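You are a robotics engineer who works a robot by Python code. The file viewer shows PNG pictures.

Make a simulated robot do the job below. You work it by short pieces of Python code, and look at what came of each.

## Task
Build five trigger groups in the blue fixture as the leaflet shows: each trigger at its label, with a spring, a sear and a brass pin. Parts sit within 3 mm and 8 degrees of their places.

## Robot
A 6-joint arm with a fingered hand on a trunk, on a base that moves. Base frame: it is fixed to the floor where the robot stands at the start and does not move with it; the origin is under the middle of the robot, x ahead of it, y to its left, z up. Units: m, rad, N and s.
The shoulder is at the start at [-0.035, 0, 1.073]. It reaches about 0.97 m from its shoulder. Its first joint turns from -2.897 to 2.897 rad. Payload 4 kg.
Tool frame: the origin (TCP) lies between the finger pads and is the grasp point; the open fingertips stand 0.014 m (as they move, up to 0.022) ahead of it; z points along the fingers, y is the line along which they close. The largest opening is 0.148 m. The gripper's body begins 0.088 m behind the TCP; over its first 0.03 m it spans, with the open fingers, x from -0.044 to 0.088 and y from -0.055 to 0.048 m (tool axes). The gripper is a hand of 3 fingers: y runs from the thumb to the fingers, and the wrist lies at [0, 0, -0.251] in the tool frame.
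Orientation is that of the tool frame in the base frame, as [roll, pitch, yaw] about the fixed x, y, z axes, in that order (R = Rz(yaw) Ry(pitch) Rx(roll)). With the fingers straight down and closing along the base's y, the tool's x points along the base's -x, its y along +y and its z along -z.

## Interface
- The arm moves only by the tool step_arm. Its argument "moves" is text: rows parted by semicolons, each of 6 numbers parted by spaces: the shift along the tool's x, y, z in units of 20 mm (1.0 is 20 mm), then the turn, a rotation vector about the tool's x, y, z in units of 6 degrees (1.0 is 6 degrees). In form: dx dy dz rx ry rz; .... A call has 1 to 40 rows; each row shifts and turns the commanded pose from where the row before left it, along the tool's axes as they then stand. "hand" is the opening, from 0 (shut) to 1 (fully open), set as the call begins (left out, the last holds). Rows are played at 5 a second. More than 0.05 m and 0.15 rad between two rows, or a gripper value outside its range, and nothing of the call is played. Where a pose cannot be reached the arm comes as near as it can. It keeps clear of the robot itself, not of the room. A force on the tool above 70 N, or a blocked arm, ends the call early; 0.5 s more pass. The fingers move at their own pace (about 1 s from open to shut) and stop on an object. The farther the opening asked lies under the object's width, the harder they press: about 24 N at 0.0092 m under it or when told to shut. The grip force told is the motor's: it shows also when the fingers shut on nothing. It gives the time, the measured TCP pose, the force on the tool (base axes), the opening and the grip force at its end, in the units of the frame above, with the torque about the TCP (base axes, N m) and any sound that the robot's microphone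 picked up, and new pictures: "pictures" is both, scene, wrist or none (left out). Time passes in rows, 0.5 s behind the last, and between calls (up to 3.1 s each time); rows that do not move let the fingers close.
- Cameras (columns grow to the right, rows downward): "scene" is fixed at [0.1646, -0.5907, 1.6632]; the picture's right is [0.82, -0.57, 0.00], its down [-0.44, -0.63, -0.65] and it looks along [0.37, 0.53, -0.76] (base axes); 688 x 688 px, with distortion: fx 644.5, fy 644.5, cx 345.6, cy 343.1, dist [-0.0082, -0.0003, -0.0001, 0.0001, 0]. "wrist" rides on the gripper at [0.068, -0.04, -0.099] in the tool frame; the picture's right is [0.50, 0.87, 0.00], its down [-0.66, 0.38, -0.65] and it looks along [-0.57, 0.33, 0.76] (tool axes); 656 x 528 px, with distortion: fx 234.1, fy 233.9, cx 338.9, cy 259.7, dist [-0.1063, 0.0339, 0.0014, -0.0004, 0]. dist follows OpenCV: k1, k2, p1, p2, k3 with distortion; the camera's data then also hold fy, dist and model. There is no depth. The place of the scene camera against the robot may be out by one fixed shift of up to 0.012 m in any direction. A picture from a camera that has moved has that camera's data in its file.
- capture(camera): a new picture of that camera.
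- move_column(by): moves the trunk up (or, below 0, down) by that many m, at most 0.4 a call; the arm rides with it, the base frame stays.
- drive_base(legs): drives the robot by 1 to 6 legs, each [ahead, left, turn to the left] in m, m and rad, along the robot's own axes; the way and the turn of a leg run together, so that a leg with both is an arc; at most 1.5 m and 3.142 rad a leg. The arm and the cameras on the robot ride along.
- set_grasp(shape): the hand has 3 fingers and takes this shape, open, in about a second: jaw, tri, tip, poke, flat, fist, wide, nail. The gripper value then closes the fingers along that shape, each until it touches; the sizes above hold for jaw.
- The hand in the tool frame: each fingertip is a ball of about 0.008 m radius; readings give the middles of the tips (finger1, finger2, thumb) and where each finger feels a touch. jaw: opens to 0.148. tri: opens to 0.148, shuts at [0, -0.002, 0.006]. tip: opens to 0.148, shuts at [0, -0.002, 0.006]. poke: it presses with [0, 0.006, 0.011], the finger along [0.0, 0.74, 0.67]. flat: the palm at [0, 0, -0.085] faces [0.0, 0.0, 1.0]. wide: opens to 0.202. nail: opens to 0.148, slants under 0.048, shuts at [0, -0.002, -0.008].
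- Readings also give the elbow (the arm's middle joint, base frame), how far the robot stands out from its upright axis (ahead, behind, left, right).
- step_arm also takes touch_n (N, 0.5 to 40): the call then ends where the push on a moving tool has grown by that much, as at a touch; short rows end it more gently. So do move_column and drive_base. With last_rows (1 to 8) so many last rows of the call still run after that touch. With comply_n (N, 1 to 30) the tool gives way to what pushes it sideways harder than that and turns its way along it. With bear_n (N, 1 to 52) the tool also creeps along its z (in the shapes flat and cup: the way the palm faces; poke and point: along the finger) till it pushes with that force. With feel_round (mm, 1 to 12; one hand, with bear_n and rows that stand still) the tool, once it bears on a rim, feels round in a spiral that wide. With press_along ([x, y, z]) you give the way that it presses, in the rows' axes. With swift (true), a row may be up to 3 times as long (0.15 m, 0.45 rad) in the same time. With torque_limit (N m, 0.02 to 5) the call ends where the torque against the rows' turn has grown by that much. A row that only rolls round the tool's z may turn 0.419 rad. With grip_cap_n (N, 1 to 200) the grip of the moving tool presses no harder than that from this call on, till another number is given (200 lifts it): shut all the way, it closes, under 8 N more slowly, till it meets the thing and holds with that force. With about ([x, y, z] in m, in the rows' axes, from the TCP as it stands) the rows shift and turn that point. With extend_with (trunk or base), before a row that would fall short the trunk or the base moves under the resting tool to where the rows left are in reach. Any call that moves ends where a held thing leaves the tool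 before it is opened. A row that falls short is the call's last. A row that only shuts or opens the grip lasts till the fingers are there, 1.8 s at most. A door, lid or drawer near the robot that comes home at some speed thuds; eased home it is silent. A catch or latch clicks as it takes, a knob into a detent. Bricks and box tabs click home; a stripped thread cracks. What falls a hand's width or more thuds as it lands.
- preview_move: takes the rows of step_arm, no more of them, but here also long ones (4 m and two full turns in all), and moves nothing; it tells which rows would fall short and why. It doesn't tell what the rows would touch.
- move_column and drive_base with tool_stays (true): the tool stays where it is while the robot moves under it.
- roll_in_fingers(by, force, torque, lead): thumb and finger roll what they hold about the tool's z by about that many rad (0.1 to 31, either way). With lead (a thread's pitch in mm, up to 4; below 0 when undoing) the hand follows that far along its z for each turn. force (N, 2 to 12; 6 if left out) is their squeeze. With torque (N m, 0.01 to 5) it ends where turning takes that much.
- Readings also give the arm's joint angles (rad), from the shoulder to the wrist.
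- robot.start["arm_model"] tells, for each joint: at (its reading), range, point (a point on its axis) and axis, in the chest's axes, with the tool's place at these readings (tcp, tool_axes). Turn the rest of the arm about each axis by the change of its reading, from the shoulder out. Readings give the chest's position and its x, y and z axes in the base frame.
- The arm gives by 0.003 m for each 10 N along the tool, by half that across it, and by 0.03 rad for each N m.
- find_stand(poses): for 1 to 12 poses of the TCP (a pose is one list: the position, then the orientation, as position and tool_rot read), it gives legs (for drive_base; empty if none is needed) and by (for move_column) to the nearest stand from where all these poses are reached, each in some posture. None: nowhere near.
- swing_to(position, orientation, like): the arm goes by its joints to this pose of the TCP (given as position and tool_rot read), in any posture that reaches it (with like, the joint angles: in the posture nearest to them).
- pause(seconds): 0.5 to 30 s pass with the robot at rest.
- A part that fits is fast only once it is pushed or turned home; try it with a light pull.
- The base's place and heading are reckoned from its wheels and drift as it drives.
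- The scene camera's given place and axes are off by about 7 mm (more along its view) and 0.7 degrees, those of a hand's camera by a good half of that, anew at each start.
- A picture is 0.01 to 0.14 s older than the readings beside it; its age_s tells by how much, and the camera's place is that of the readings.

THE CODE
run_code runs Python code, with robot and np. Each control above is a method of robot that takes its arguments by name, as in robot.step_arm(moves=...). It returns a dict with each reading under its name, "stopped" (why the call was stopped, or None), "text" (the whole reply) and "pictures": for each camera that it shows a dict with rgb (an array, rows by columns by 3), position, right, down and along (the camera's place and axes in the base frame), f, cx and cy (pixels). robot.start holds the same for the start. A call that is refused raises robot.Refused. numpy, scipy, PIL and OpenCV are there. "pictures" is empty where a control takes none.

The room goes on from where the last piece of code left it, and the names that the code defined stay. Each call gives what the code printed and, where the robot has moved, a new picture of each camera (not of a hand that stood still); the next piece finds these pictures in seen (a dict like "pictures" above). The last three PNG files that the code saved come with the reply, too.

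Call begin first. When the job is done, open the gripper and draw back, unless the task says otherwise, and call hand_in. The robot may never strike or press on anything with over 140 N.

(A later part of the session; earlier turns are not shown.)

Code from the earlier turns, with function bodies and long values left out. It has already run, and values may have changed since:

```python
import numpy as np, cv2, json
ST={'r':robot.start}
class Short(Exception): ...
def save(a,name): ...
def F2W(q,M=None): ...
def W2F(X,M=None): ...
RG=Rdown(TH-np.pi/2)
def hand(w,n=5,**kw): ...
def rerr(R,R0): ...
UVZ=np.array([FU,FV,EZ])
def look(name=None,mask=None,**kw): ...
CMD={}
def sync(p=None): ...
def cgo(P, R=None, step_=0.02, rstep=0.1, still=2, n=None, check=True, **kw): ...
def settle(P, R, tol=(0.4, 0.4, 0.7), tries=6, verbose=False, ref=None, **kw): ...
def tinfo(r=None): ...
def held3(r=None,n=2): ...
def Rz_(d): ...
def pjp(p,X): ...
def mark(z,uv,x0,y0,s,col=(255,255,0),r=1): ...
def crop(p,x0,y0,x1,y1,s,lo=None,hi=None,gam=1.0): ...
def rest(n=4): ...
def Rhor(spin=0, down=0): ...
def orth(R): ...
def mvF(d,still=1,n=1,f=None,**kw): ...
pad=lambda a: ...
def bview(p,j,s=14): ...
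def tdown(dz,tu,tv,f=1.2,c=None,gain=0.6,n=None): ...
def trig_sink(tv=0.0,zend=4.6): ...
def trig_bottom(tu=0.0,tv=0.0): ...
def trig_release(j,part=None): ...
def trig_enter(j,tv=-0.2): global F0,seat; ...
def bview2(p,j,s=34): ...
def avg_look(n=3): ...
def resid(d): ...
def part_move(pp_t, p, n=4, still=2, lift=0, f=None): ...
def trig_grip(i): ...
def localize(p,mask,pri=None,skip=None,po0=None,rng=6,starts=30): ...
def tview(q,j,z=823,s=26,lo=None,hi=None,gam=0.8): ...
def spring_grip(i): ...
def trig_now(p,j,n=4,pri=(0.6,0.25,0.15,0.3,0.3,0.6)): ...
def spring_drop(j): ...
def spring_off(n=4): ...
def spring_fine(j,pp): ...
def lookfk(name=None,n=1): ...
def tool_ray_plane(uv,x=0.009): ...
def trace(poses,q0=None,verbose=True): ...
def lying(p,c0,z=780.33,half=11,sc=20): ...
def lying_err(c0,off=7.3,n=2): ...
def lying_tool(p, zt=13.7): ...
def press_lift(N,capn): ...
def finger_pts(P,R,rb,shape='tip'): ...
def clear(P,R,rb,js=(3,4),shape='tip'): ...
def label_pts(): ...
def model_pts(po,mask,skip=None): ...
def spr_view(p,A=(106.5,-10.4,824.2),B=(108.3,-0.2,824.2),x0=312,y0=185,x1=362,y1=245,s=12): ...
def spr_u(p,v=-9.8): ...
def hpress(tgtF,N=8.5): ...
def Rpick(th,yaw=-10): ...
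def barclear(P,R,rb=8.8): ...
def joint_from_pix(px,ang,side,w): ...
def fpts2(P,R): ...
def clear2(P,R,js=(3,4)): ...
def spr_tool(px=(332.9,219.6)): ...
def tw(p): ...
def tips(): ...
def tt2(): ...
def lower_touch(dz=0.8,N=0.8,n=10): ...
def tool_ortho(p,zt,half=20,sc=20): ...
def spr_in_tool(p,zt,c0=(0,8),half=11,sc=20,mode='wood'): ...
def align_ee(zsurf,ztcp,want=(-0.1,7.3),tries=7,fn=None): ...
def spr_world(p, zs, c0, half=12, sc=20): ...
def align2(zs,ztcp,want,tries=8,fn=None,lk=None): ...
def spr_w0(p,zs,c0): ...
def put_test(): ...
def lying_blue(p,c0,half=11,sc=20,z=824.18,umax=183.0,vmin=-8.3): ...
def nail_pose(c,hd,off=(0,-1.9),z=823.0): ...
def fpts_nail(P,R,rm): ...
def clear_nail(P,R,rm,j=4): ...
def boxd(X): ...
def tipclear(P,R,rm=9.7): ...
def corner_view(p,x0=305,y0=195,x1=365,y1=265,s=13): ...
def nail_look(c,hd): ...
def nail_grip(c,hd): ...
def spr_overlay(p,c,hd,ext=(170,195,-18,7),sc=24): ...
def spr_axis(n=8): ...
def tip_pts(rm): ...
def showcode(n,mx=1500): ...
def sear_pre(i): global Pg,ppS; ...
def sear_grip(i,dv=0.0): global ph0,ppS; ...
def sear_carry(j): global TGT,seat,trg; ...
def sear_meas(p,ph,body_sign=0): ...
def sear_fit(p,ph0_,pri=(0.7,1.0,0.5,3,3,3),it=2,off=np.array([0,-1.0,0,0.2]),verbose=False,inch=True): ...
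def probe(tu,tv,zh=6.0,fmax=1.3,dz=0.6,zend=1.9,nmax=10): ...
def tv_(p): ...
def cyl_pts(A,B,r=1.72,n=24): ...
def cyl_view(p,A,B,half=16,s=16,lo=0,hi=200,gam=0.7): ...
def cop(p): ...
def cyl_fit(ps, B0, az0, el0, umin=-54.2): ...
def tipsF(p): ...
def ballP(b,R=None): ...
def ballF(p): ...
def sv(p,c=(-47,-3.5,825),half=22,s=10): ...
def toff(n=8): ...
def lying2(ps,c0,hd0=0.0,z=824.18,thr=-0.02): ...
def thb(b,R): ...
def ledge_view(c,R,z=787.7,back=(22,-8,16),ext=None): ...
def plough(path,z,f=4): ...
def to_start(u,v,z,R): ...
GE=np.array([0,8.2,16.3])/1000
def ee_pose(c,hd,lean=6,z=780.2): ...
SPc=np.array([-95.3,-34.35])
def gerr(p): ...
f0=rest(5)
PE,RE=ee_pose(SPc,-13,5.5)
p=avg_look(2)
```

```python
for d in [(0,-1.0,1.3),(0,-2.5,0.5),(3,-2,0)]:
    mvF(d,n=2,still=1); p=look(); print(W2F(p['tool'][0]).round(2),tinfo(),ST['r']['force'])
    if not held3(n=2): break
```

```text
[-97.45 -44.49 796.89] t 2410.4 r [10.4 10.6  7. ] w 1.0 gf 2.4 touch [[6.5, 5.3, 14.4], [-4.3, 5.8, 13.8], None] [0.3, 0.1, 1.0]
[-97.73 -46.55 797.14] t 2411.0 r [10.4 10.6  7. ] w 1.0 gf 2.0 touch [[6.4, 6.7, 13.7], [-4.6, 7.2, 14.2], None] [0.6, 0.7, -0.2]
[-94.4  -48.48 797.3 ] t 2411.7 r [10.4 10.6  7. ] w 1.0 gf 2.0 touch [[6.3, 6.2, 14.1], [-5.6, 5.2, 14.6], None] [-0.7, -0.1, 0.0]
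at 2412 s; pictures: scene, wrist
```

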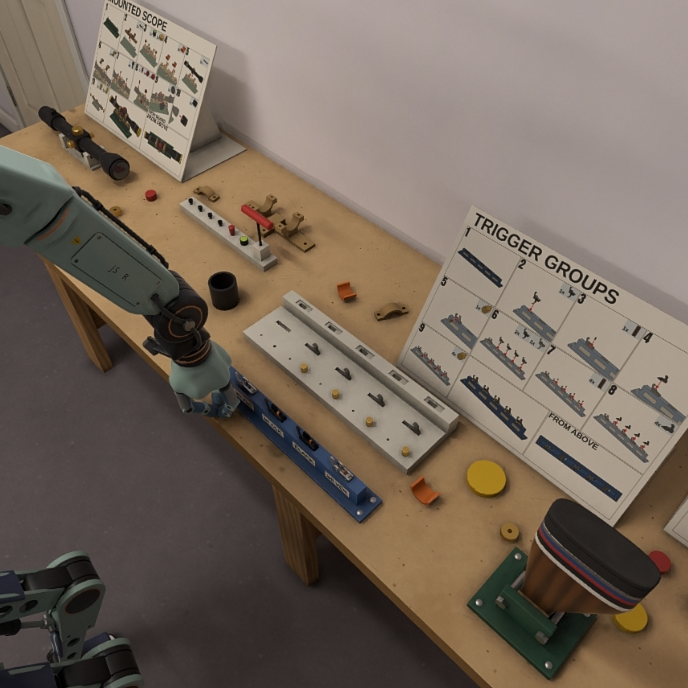

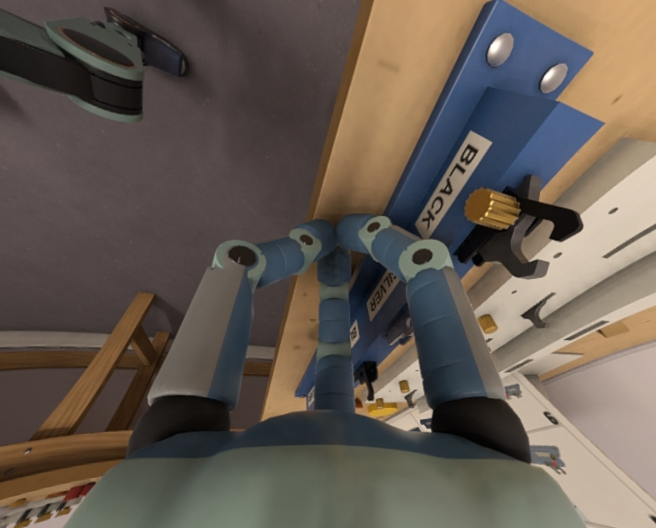

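```python
p=sync(); ok=True
for P_,R_,st_ in [((-85,-47,799),RG,0.004),((-30,-47,799.2),RG,0.012),((40,-47,799.2),RG,0.014),((110,-47,799),RG,0.014),((180,-47,799),RG,0.014),((245,-45,799),RG,0.014),((275,-20,799),Rz_(-30)@RG,0.012),((278,-12,798.5),Rz_(-58)@RG,0.01)]:
    cgo(F2W(P_),R_,step_=st_,rstep=0.1,still=0); print(P_,tinfo()[:44],tt2(),ST['r']['force'])
    if not held3(n=2): ok=False; break
p=lookfk(n=2); print(ok,W2F(p['tool'][0]).round(2))
```

```text
(-85, -47, 799) t 2412.7 r [10.4 10.6  7. ] w 1.0 gf 2.1 tou [[5.9, 6.0, 14.1], [-5.2, 5.2, 13.9], None] [-0.1, -0.9, -0.6]
(-30, -47, 799.2) t 2414.1 r [10.4 10.6  7. ] w 1.0 gf 2.2 tou [[6.8, 6.3, 14.0], [-5.2, 5.2, 14.3], None] [0.2, 0.3, -0.1]
(40, -47, 799.2) t 2415.5 r [10.4 10.6  7. ] w 1.0 gf 2.4 tou [[5.6, 6.0, 14.0], [-5.5, 5.1, 13.9], None] [-0.2, -1.0, 0.8]
(110, -47, 799) t 2417.2 r [10.4 10.6  7. ] w 1.0 gf 2.4 tou [[5.9, 6.1, 13.2], [-5.4, 4.8, 14.7], None] [-1.2, 0.3, 0.6]
(180, -47, 799) t 2418.7 r [10.4 10.6  7. ] w 1.0 gf 1.5 tou [[6.5, 5.9, 13.8], [-5.3, 4.5, 13.9], None] [0.4, -0.6, 0.1]
(245, -45, 799) t 2420.2 r [10.4 10.6  7. ] w 1.0 gf 2.1 tou [[6.3, 5.8, 14.0], [-5.2, 5.7, 13.7], None] [-1.2, 0.5, 0.3]
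(275, -20, 799) t 2421.7 r [10.4 10.6  7. ] w 1.0 gf 2.2 tou [[6.7, 6.0, 14.0], [-5.0, 5.2, 14.6], None] [-0.1, 0.1, 0.9]
(278, -12, 798.5) t 2423.1 r [10.4 10.6  7. ] w 1.0 gf 2.2 tou [[5.4, 5.5, 13.6], [-5.1, 4.9, 14.1], None] [-1.1, 0.3, 0.4]
True [278.49 -12.39 800.68]
at 2423 s; pictures: scene, wrist
```

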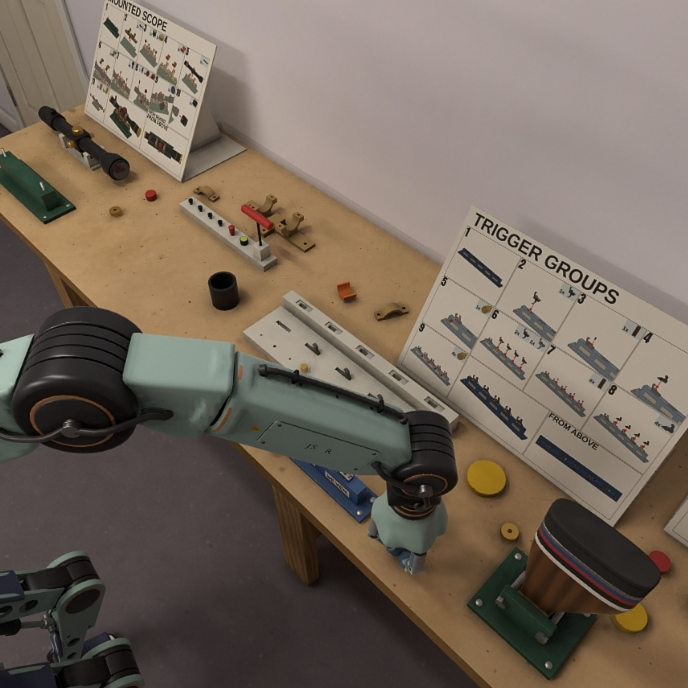

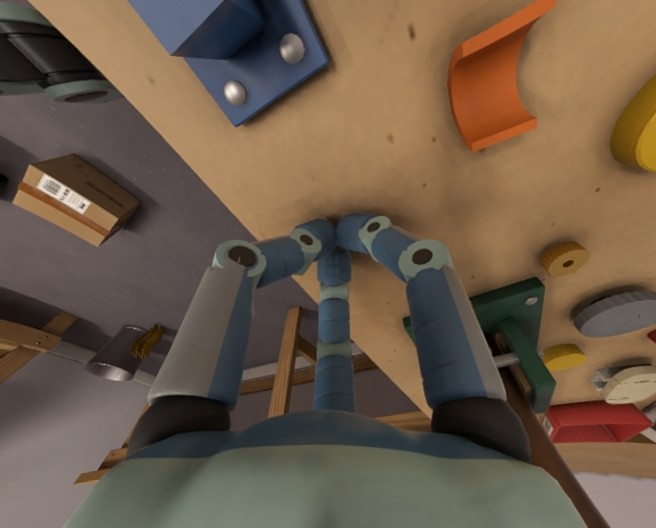

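```python
HD=131.0; tS=np.array([np.cos(np.radians(HD)),np.sin(np.radians(HD))]); nS=np.array([tS[1],-tS[0]])
CN=np.array([185.03,-10.04]); SPc=CN+tS*4.0
GE=np.array([0.3,8.3,16.3])/1000
PE,RE=ee_pose(SPc,HD-180,lean=0,z=824.2); print(W2F(PE).round(1))
sync(p)
cgo(F2W((275,-12,830)),RE,step_=0.006,still=0); assert held3(n=2); print(tinfo())
cgo(F2W((255,-12,852)),RE,step_=0.008,still=0); assert held3(n=2)
cgo(PE+[0,0,0.012],RE,step_=0.01,still=2); assert held3(n=2); print(tinfo())
p=sync(); CMD['R']=RE.copy()
p,e=settle(PE+[0,0,0.003],RE,tol=(0.5,0.5,1.0),step_=0.003,tries=6,ref=GE,verbose=True); print(tinfo(),p['q'])
p=avg_look(3); z=crop(p,310,205,375,270,12,gam=0.7)
E=[[185,-10,822.46]]+[[185-k,-10,822.46] for k in range(2,24,2)]+[[185,-10+k,822.46] for k in range(2,20,2)]
save(mark(z,pjp(p,F2W(np.array(E,float))),310,205,12,r=2,col=(255,255,0)),'a.png')
```

```text
[176.3 -12.7 840.5]
t 2424.5 r [10.4 10.6  7. ] w 1.0 gf 2.0 touch [[6.1, 5.9, 13.7], [-4.9, 5.2, 14.2], None]
t 2427.8 r [10.4 10.6  7. ] w 1.0 gf 2.1 touch [[5.8, 5.2, 14.5], [-5.8, 5.1, 14.2], None]
  e [-0.12 -1.04  0.6 ] [ 3.1 -3.8  2.7] 0.86 [-0.12, -0.07, 0.2]
  e [ 0.74 -0.37  0.57] [ 3.2 -2.9  2.7] 0.88 [0.45, 0.43, 0.03]
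  e [ 0.72 -0.34  0.59] [ 3.3 -3.   2.8] 0.87 [-0.01, -0.1, 0.32]
  e [-0.51  0.81  0.8 ] [ 2.  -4.8  2.9] 0.88 [0.0, -0.07, 0.17]
  e [ 0.09 -0.02  0.93] [ 1.3 -5.6  1.8] 0.88 [0.16, -0.03, -0.05]
t 2431.7 r [10.4 10.6  7. ] w 1.0 gf 1.9 touch [[6.5, 5.6, 14.8], [-5.5, 4.7, 13.8], None] {'n': 198, 'inl': 0.88, 'd': [-0.9, 0.5, 0.5, 0.3, -0.1, -0.6], 'sd': [0.15, 0.26, 0.22]}
at 2432 s; pictures: scene, wrist, a.png
```

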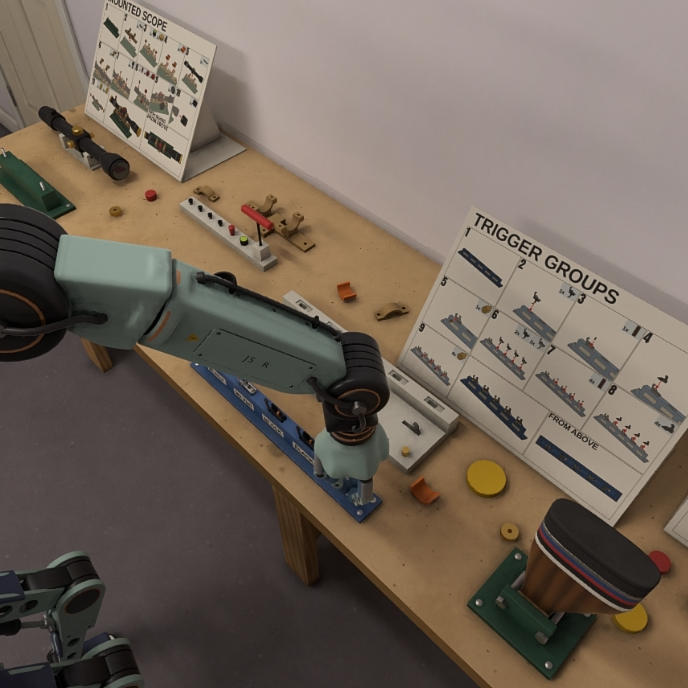

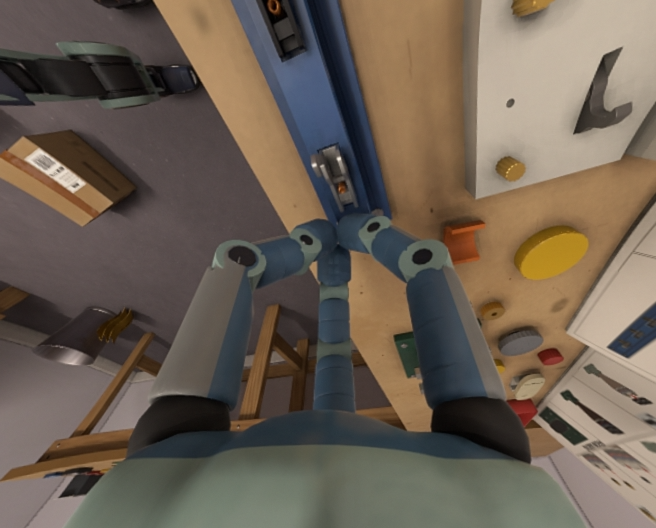

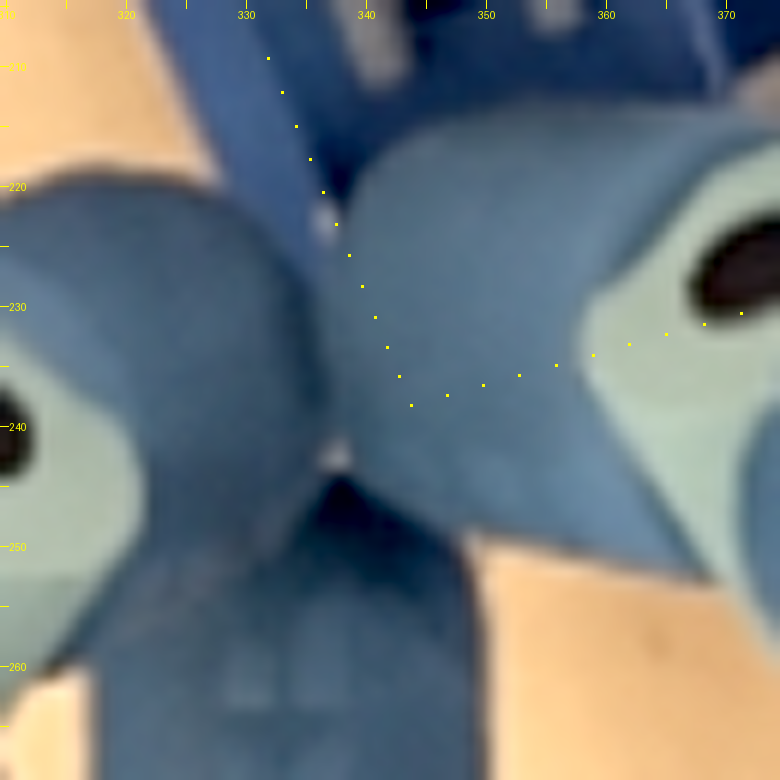

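```python
def gerr(p,z=824.2): return F2W((*SPc,z))-(p['tool'][0]+p['tool'][1]@GE)
f0=rest(5)
for k in range(14):
    e=UVZ@gerr(p)*1000; g=np.clip(e,-1,1)*0.55*(np.abs(e)>0.25); g[2]=-0.6 if np.abs(e[:2]).max()<0.9 or e[2]<-1.8 else 0
    ok=mvF(g,n=1,still=1); fo=rest(2)-f0; p=look(); print(fo.round(2),(RE.T@gerr(p)*1000).round(2),tinfo()[8:40],tt2())
    if fo[2]>0.6 or not held3(n=2): break
print((UVZ@gerr(p)*1000).round(2))
```

```text
[-0.43 -0.31  0.15] [ 0.09 -0.08  2.66]  r [10.4 10.6  7. ] w 1.0 gf 1.7 [[5.8, 6.4, 14.1], [-5.4, 4.9, 14.4], None]
[-0.24 -0.32 -0.05] [ 0.2  -0.33  2.11]  r [10.4 10.6  7. ] w 1.0 gf 2.0 [[5.5, 6.3, 13.8], [-5.1, 5.2, 13.9], None]
[-0.16 -0.39 -0.39] [ 0.19 -0.17  1.02]  r [10.4 10.6  7. ] w 1.0 gf 2.3 [[6.1, 6.2, 14.4], [-5.2, 4.6, 14.0], None]
[-0.27 -0.14 -0.19] [-0.31  0.47  1.  ]  r [10.4 10.6  7. ] w 1.0 gf 2.1 [[5.8, 6.1, 14.0], [-5.2, 5.1, 14.7], None]
[-0.09 -0.18 -0.1 ] [-0.29  0.44  0.99]  r [10.4 10.6  7. ] w 1.0 gf 2.1 [[5.8, 5.8, 13.3], [-5.5, 4.4, 13.9], None]
[-0.22 -0.17 -0.05] [-0.35  0.57  0.11]  r [10.4 10.6  7. ] w 1.0 gf 2.3 [[6.5, 6.2, 13.9], [-4.2, 4.6, 13.6], None]
[-0.02 -0.17  1.01] [-0.19  0.32 -0.67]  r [10.4 10.6  7. ] w 1.0 gf 2.0 [[5.4, 6.1, 13.9], [-4.8, 4.9, 13.6], None]
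[0.37 0.06 0.67]
at 2442 s; pictures: scene, wrist
```

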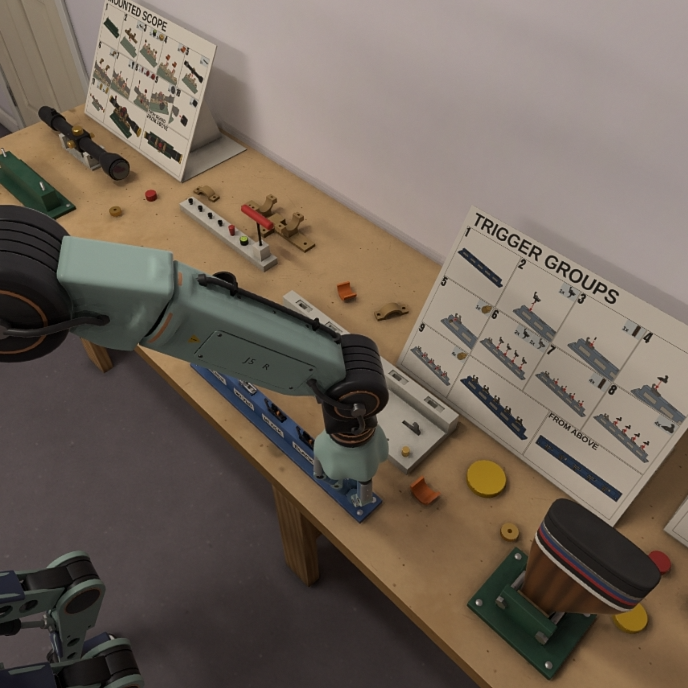

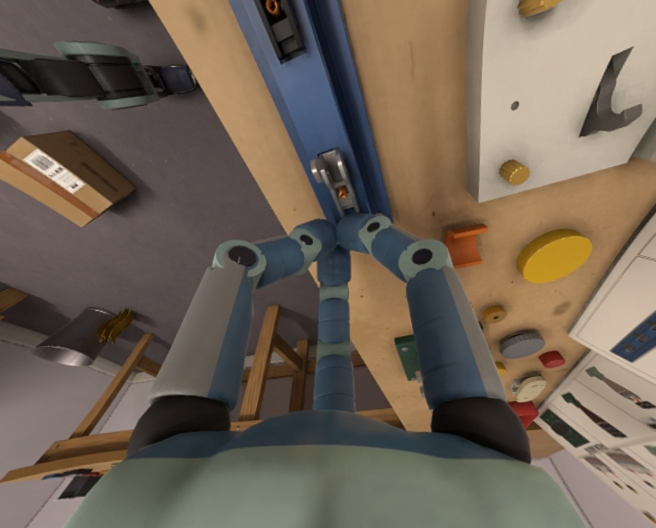

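```python
hand(0.0,2,grip_cap_n=1); hand(0.05,3); print(tinfo()); 
if ST['r']['stopped']: print(ST['r']['stopped']); sync()
hand(0.08,2); mvF((0,0,5),n=3,still=0); hand(0.3,4); p=avg_look(3); print(W2F(p['tool'][0]).round(2))
a=spr_overlay(p,SPc,HD); 
mvF((14,4,8),n=3,still=2); p2=avg_look(3)
save(np.hstack([a,spr_overlay(p2,SPc,HD)]),'a.png')
```

```text
t 2444.0 r [12.  12.2 12.9] w 9.6 gf 0.1 touch None
[176.23 -13.77 844.41]
at 2448 s; pictures: scene, wrist, a.png
```

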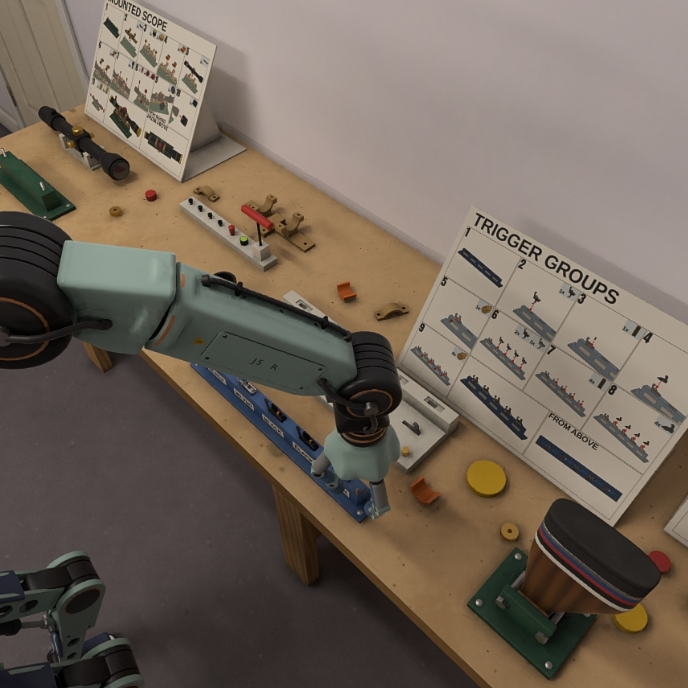

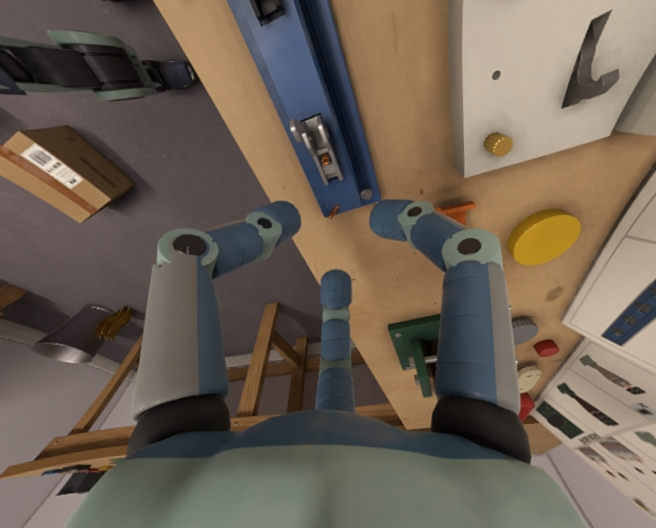

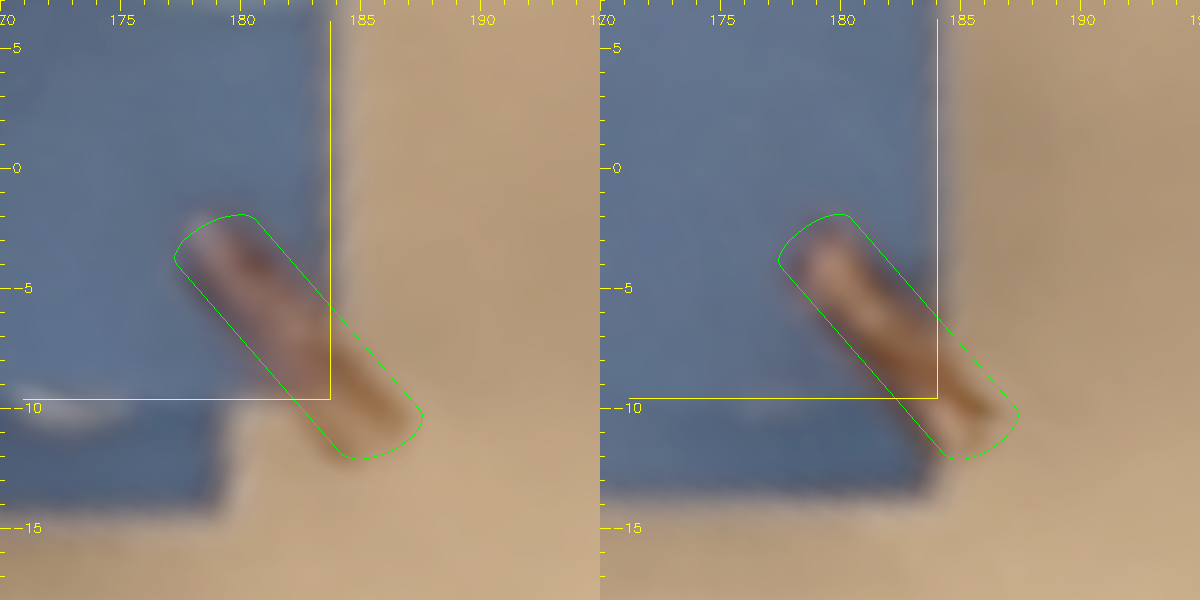

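```python
cgo(F2W((200,-20,885)),step_=0.012,still=0)
r=robot.set_grasp(shape='nail'); ST['r']=r; hand(0.3,5,grip_cap_n=5)
c=np.array([182.1,-7.25]); hd_s=129.5; t=np.array([np.cos(np.radians(hd_s)),np.sin(np.radians(hd_s))]); I_=c+5.2*t
hp=124.0; tp=np.array([np.cos(np.radians(hp)),np.sin(np.radians(hp))]); nn=np.array([-tp[1],tp[0]])
RPu=Rz_(hp+30-180)@RG; Ppu=F2W((*(I_-19.0*tp),832))
cgo(Ppu+[0,0,0.03],RPu,step_=0.012,still=0); cgo(Ppu+[0,0,0.006],RPu,step_=0.008,still=2); sync(); CMD['R']=RPu.copy()
p,e=settle(Ppu,RPu,tol=(0.6,0.6,1.0),step_=0.004,tries=4); p=avg_look(3); print(e.round(2),tips().tolist(),p['q'])
print(clear_nail(F2W((*(I_-19.0*tp),824.2)),RPu,30))
save(spr_overlay(p,c,hd_s),'a.png')
```

```text
[-0.26  0.23 -0.54] [[25.8, 15.1, -8.9], [-25.9, 15.6, -8.7], [-0.7, -30.5, -7.6]] {'n': 219, 'inl': 0.88, 'd': [-1.3, 0.6, 0.5, 0.6, 0.3, -0.3], 'sd': [0.16, 0.28, 0.24]}
[ 3.2 50.8 35.7]
at 2457 s; pictures: scene, wrist, a.png
```

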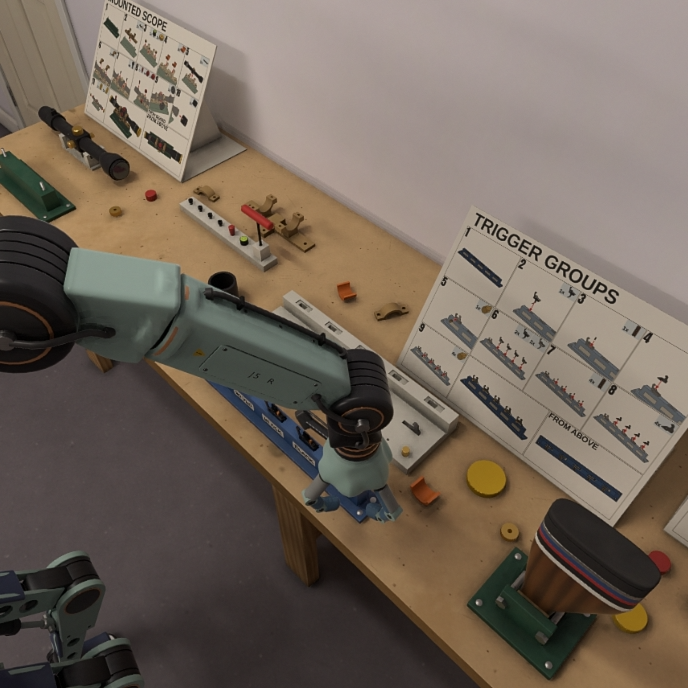

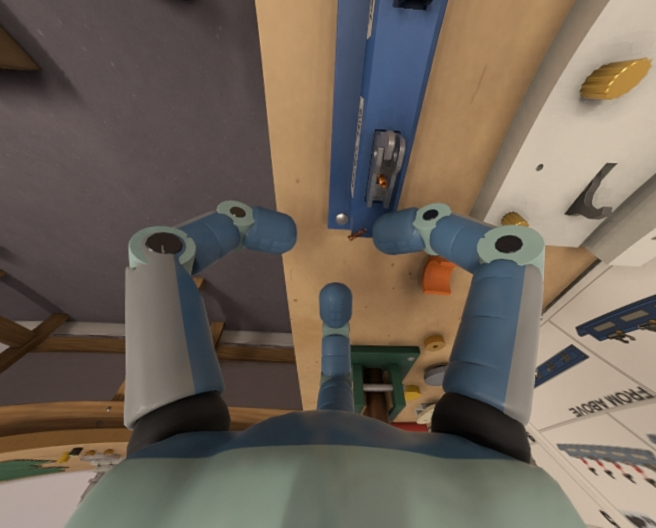

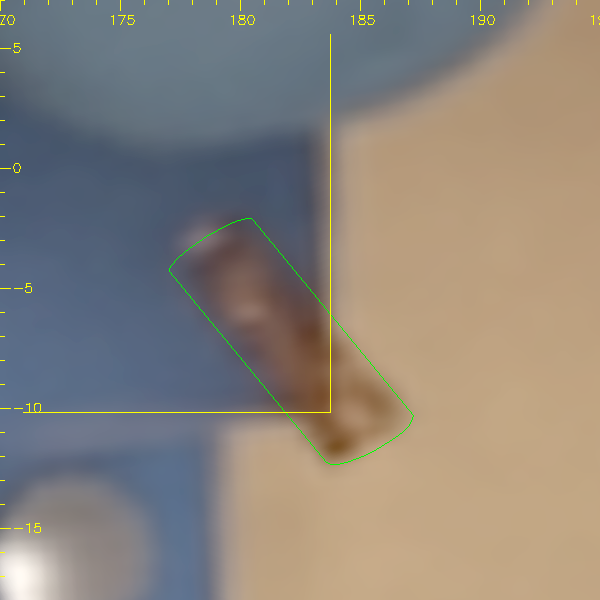

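```python
Ppu=F2W((*(I_-19.0*tp),824.2))
p,e=settle(Ppu+[0,0,0.002],RPu,tol=(0.5,0.5,0.8),step_=0.003,tries=5)
for k in range(8):
    p=look(); e=W2F(Ppu)-W2F(p['tool'][0]); print(e.round(2),round(e[:2]@nn,2),tt2())
    if abs(e[:2]@nn)<0.45 and abs(e[2])<0.45 and abs(e[:2]@tp)<0.9: break
    mvF(np.clip(e,-1.2,1.2)*0.6*(np.abs(e)>0.15),n=1,still=2)
p=avg_look(3); Tp=W2F(p['tool'][0]); rho=(I_-Tp[:2])@tp; print('rho',rho,'lat',(I_-Tp[:2])@nn,rest(2))
ims=[]
for push in (-1.2,0.8):
    rm=rho+6.0-push; w=(rm-8.1)/74; hand(w,4); t1=tips(); p=avg_look(3); print(push,round(w,3),np.hypot(*t1[0,:2]).round(2),tt2(),ST['r']['force'])
    ims.append(spr_overlay(p,c-max(push,0)*t,hd_s,sc=24))
save(np.hstack(ims),'a.png')
```

```text
[ 0.16 -0.13 -2.09] -0.06 None
[ 0.04 -0.2  -1.08] 0.07 None
[-0.1  -0.28 -0.07] 0.24 None
rho 18.827455157125115 lat 0.24026119300251658 [ 0.23 -0.04 -0.07]
-1.2 0.242 24.7 None [-0.7, -0.4, 0.1]
0.8 0.215 23.59 None [-0.5, -0.1, 0.6]
at 2462 s; pictures: scene, wrist, a.png
```

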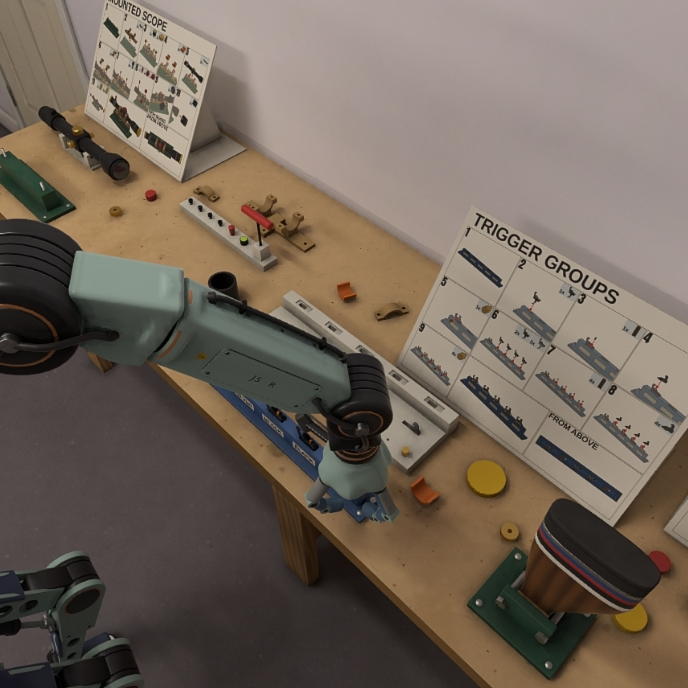

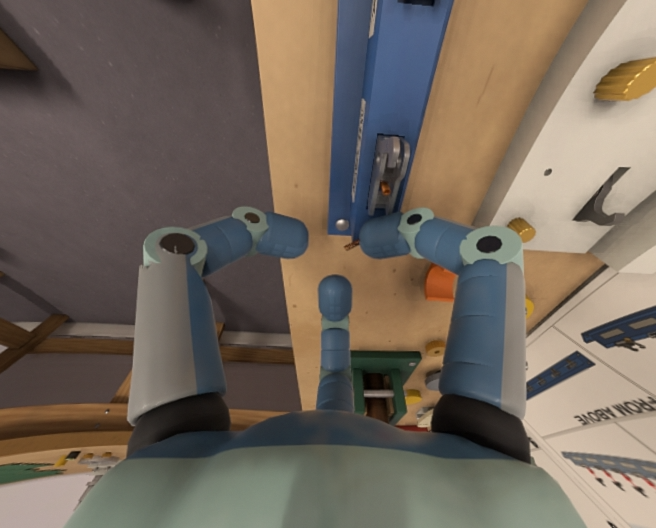

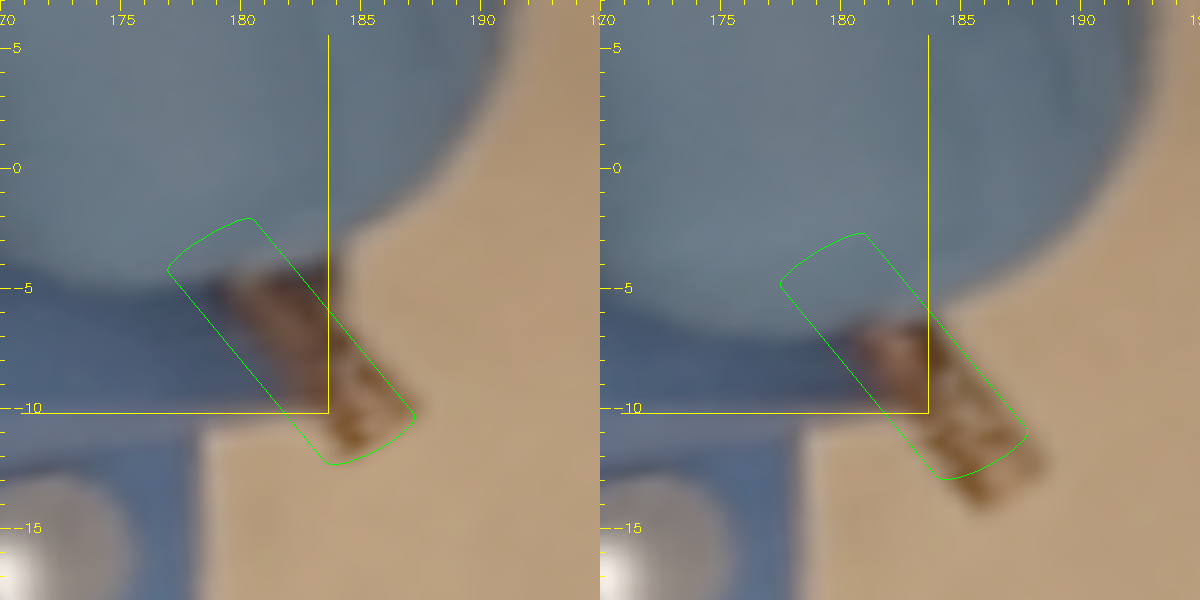

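```python
hand(0.3,4); p=avg_look(3)
c=np.array([184.0,-9.1]); hd_s=129.0
a=spr_overlay(p,c,hd_s); mvF((0,0,10),n=3,still=2); p2=avg_look(3)
save(np.hstack([a,spr_overlay(p2,c,hd_s)]),'a.png')
```

```text
at 2465 s; pictures: scene, wrist, a.png
```

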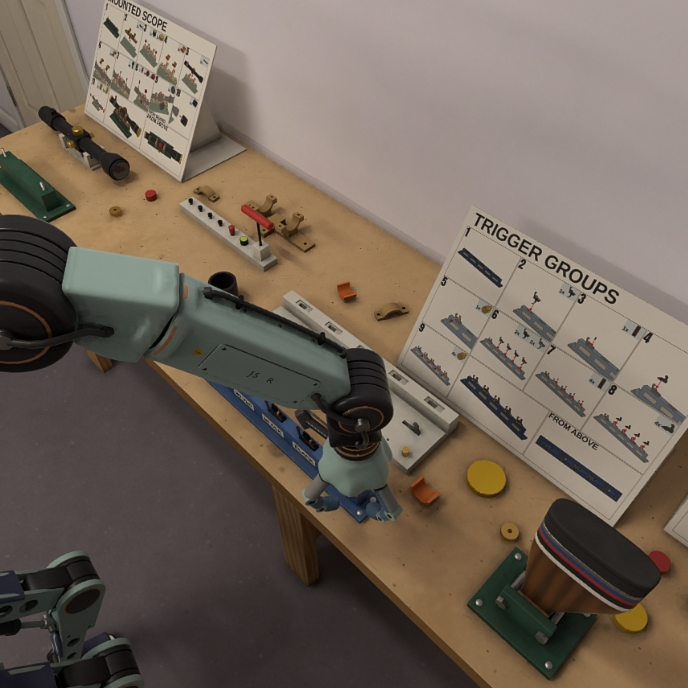

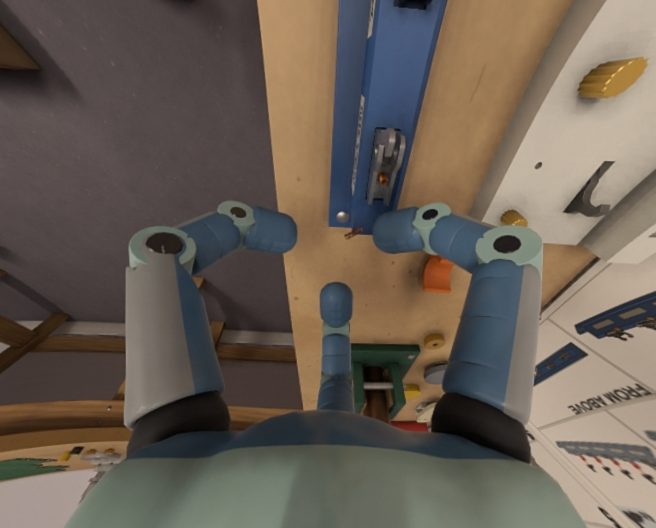

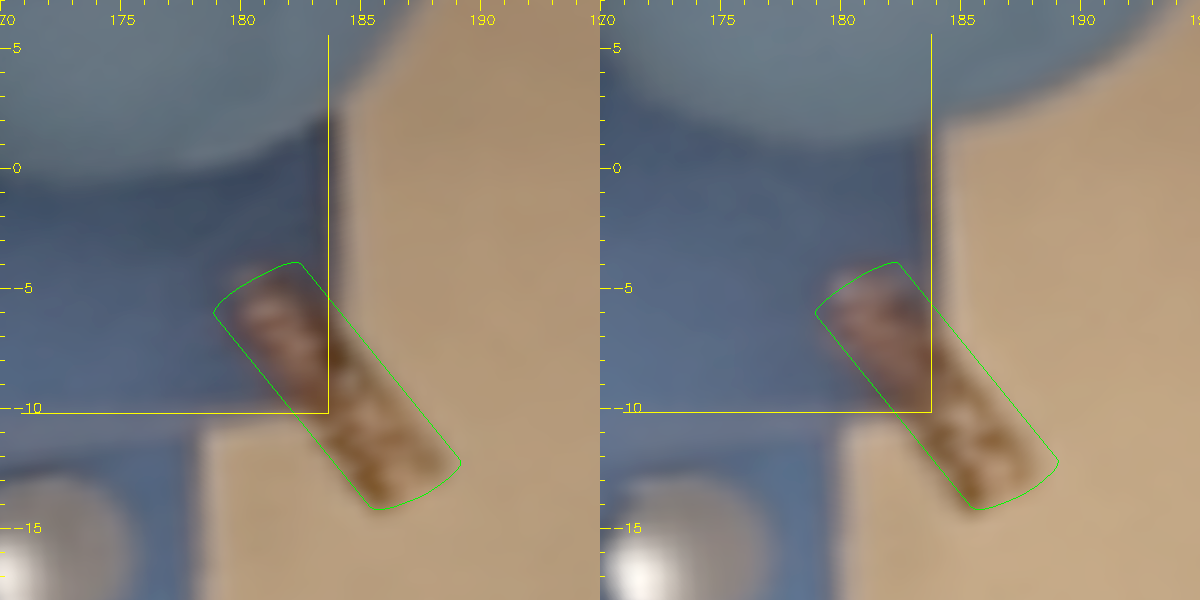

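```python
cgo(F2W((200,-20,885)),step_=0.012,still=0)
r=robot.set_grasp(shape='tip'); ST['r']=r; hand(0.06,5,grip_cap_n=2)
SA0=np.array([186.3,-12.75,824.18]); sd0=np.array([np.cos(np.radians(121.5)),np.sin(np.radians(121.5)),0]); R0_=Rz_(35)@orth(Rhor(-60,13))
print('last time',tipclear(F2W(SA0+sd0*0.15+[0,0,0.15])-R0_@np.array([0,0,0.006]),R0_,9.2))
SA=np.array([187.0,-13.25,824.18]); sd=np.array([np.cos(np.radians(127.5)),np.sin(np.radians(127.5)),0]); YW=40; RC=Rz_(YW)@orth(Rhor(-60,13))
for dep in (1.4,1.0,0.6,0.2):
    Gc=F2W(SA+sd*dep+[0,0,0.15]); Pc=Gc-RC@np.array([0,0,0.006]); print(dep,tipclear(Pc,RC,9.2))
Gc=F2W(SA+sd*(0.9)+[0,0,0.15]); Pc=Gc-RC@np.array([0,0,0.006])
wayC=[(F2W((225,-45,900)),Rz_(YW)@orth(Rhor(-60,90))),(F2W((225,-45,890)),Rz_(YW)@orth(Rhor(-60,50))),(F2W((220,-50,850)),RC),(Pc-RC@np.array([0,0,0.02]),RC)]
q_,ok=trace([(CMD['P'],CMD['R'])]+wayC,verbose=False); assert ok
for P_,R_ in wayC: cgo(P_,R_,step_=0.012,rstep=0.09,still=0)
cgo(P_,R_,still=3,n=1); p=sync(); CMD['R']=RC.copy()
p,e=settle(Pc-RC@np.array([0,0,0.009]),RC,tol=(0.6,0.6,0.6),step_=0.004,tries=6); print(tinfo())
p=avg_look(3); print((RC.T@(Pc-p['tool'][0])*1000).round(2),p['q']); save(corner_view(p,310,205,360,260,18),'a.png')
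```

```text
last time [(2.9, 7.3), (0.3, 0.6), (0.0, 0.9)]
1.4 [(2.8, 7.3), (-0.1, -0.2), (0.1, 1.3)]
1.0 [(2.9, 7.3), (0.2, 0.1), (0.4, 1.6)]
0.6 [(2.9, 7.3), (0.4, 0.3), (0.7, 1.9)]
0.2 [(3.0, 7.3), (0.6, 0.6), (1.0, 2.3)]
t 2480.9 r [11.7 12.1 13.4] w 9.2 gf 0.1 touch None
[-0.25 -0.04  9.25] {'n': 608, 'inl': 0.86, 'd': [-1.5, 1.2, -0.9, -0.4, -1.0, -1.1], 'sd': [0.27, 0.36, 0.25]}
at 2481 s; pictures: scene, wrist, a.png
```

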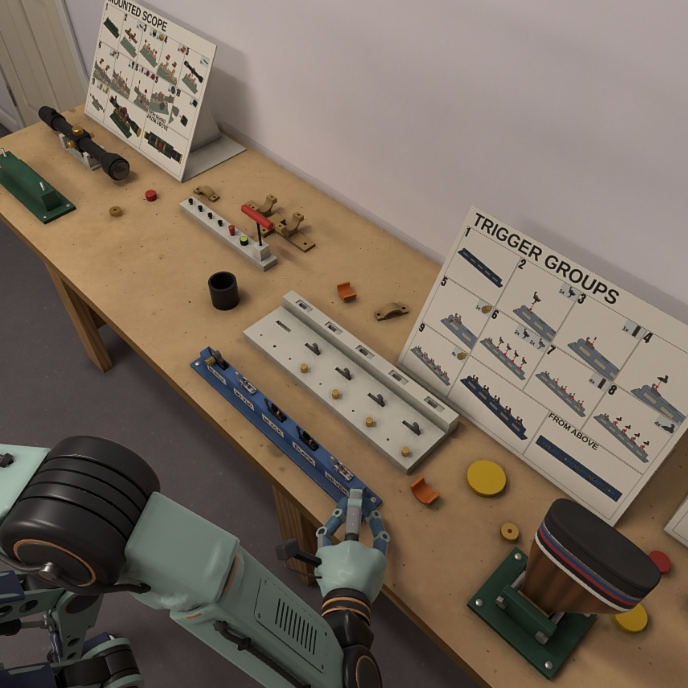

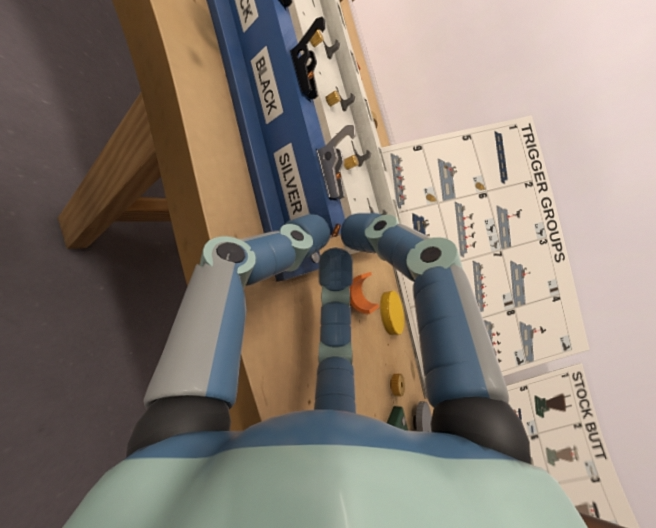

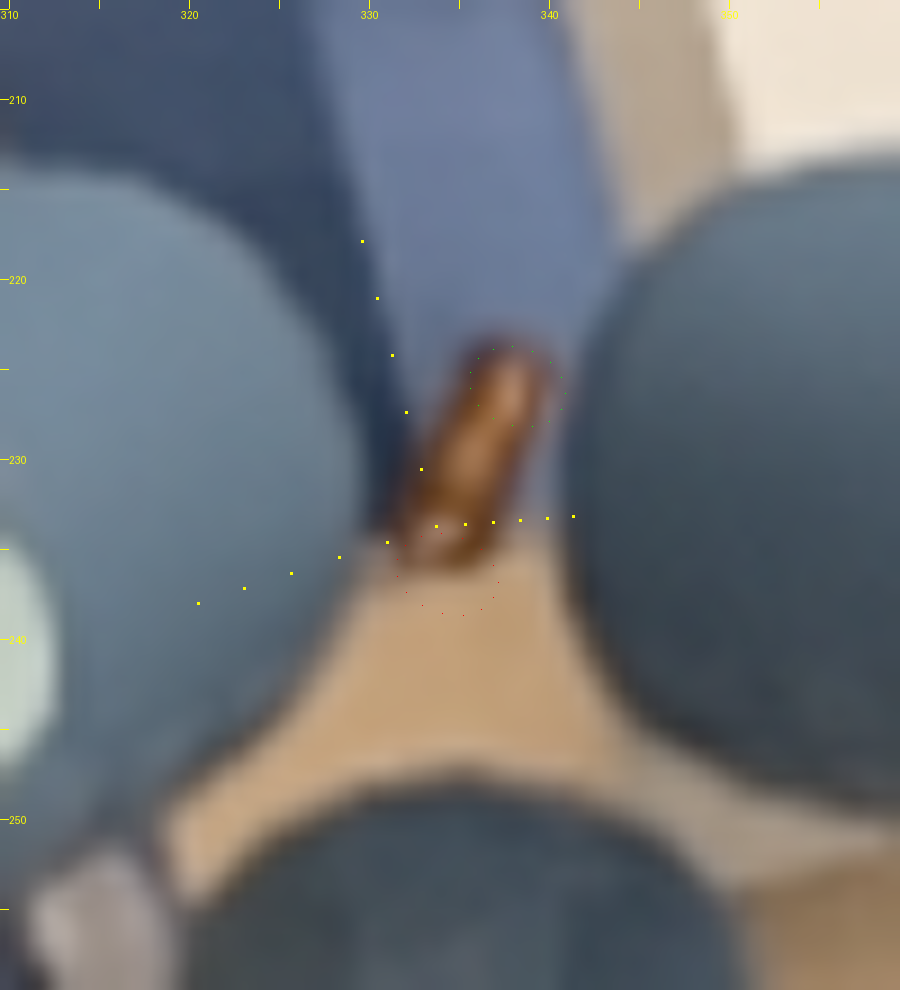

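```python
Gc=F2W(SA+sd*(1.1)+[-0.15,-0.1,0.05]); Pc=Gc-RC@np.array([0,0,0.006])
for k in range(18):
    p=avg_look(2); et=RC.T@(Pc-p['tool'][0])*1000
    if -0.7<et[2]<0.25 and np.abs(et[:2]).max()<0.42: break
    g=np.r_[et[:2]*0.55*(np.abs(et[:2])>0.2),min(2.0,(et[2]+0.3)*0.6)]
    if np.abs(et[:2]).max()>1.2: g[2]=0
    mvF(UVZ@RC@g,n=1,still=1); fo=rest(2); p=look(); print(fo,(RC.T@(Pc-p['tool'][0])*1000).round(2),tt2())
    if np.linalg.norm(fo)>1.3 or tt2(): break
p=avg_look(3); print((RC.T@(Pc-p['tool'][0])*1000).round(2),tinfo()); save(corner_view(p,315,220,355,260,20),'a.png')
```

```text
[-0.11 -0.11  0.25] [0.12 0.13 7.54] None
[-0.01  0.37  0.33] [ 0.7  -0.21  6.02] None
[-0.04 -0.18 -0.31] [ 0.37 -0.22  3.99] None
[-0.15 -0.03  0.47] [0.2  1.1  1.27] None
[-0.03  0.22 -0.3 ] [-0.41 -0.18  0.37] None
[0.23 0.11 0.02] [ 0.22  0.2  -0.75] None
[-0.25 -0.14 -0.29] [-0.73 -0.2  -0.5 ] None
[0.15 0.04 0.02] [-0.02 -0.01 -0.32] None
[-0.03 -0.   -0.33] t 2490.9 r [11.7 12.1 13.4] w 9.2 gf 0.1 touch None
at 2491 s; pictures: scene, wrist, a.png
```

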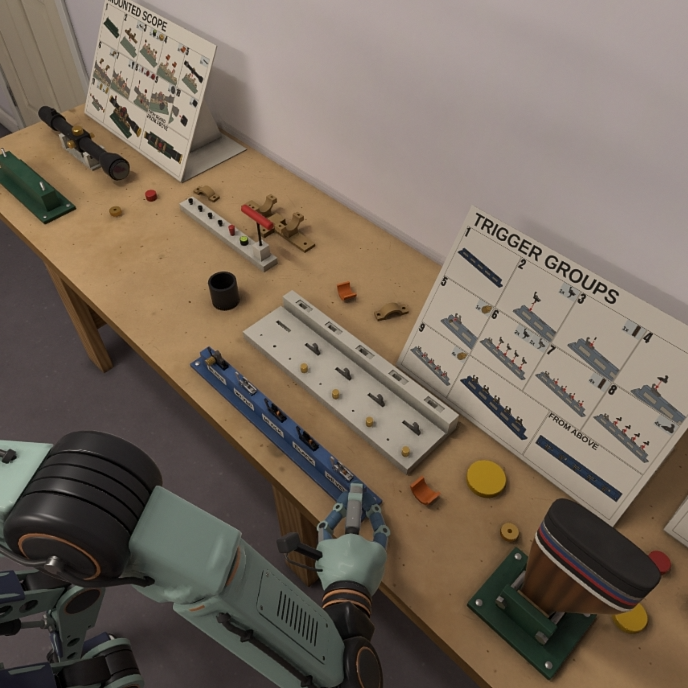

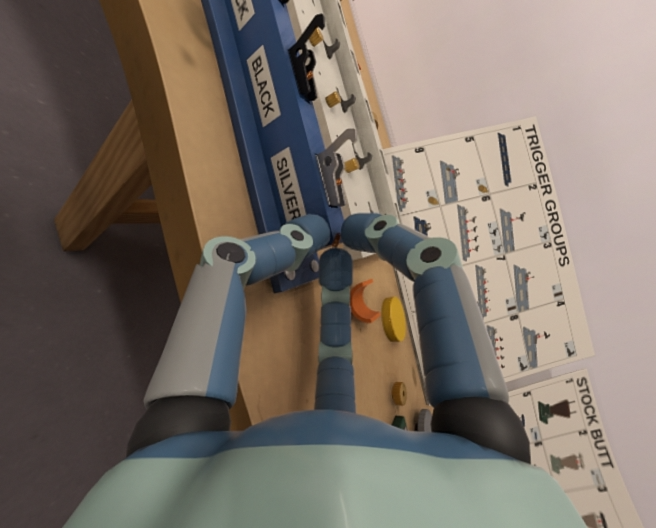

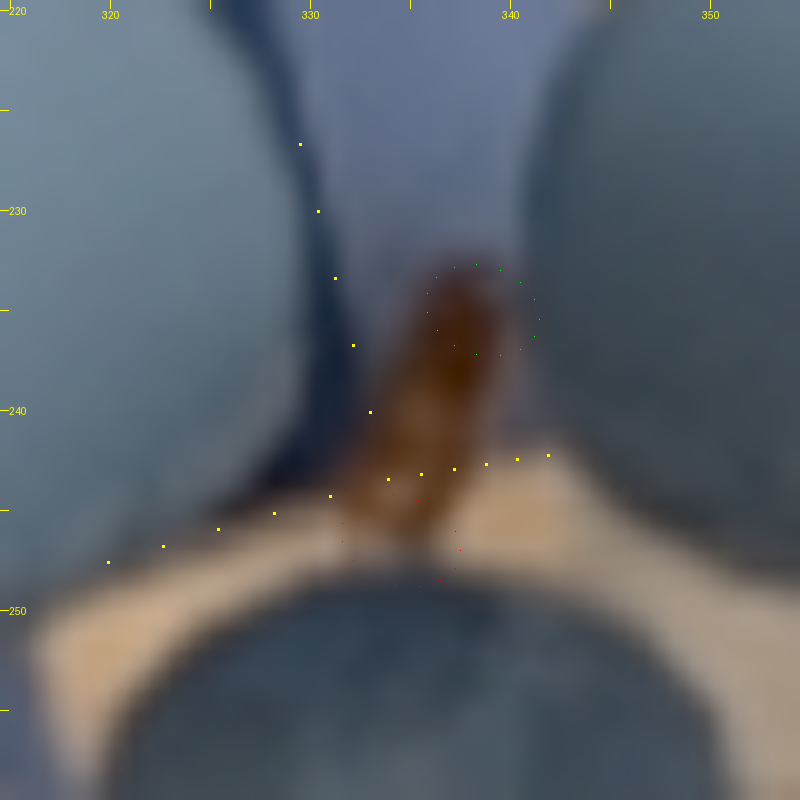

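```python
hand(0.0,3,grip_cap_n=2); print(tinfo(),ST['r']['force'])
p=look(); print((RC.T@(Pc-p['tool'][0])*1000).round(2),tw(p))
if held3(n=3):
    mvF(-sd*2.2+[0,0,0.7],n=1,still=1); p=look(); print(tinfo(),ST['r']['force'],(RC.T@(Pc-p['tool'][0])*1000).round(2))
    mvF(-sd*0.3+[0,0,2.0],n=1,still=1); p=look(); print(tinfo(),ST['r']['force'],(RC.T@(Pc-p['tool'][0])*1000).round(2))
```

```text
t 2491.9 r [8.5 9.8 8.5] w 0.5 gf 2.3 touch [[2.3, 0.2, 7.5], [-8.1, 0.2, 12.6], [-0.5, -2.1, 8.7]] [-0.5, -1.7, -0.1]
[ 0.02 -0.33  0.22] [[184.5, -11.6, 826.1], [186.7, -6.0, 816.2], [183.8, -11.7, 822.3]]
t 2492.5 r [8.5 9.4 8.5] w 0.6 gf 2.0 touch [[1.7, 0.6, 8.3], [-2.6, 1.8, 5.3], [-0.3, -0.4, 5.8]] [0.0, 1.0, 1.1] [ 0.29 -0.02  1.88]
t 2493.0 r [8.5 9.4 8.5] w 0.5 gf 1.5 touch [[1.7, 1.5, 6.5], [-2.2, 2.2, 5.2], [0.4, -0.9, 5.8]] [0.6, 0.3, 0.5] [-1.43 -0.94  2.24]
at 2493 s; pictures: scene, wrist
```

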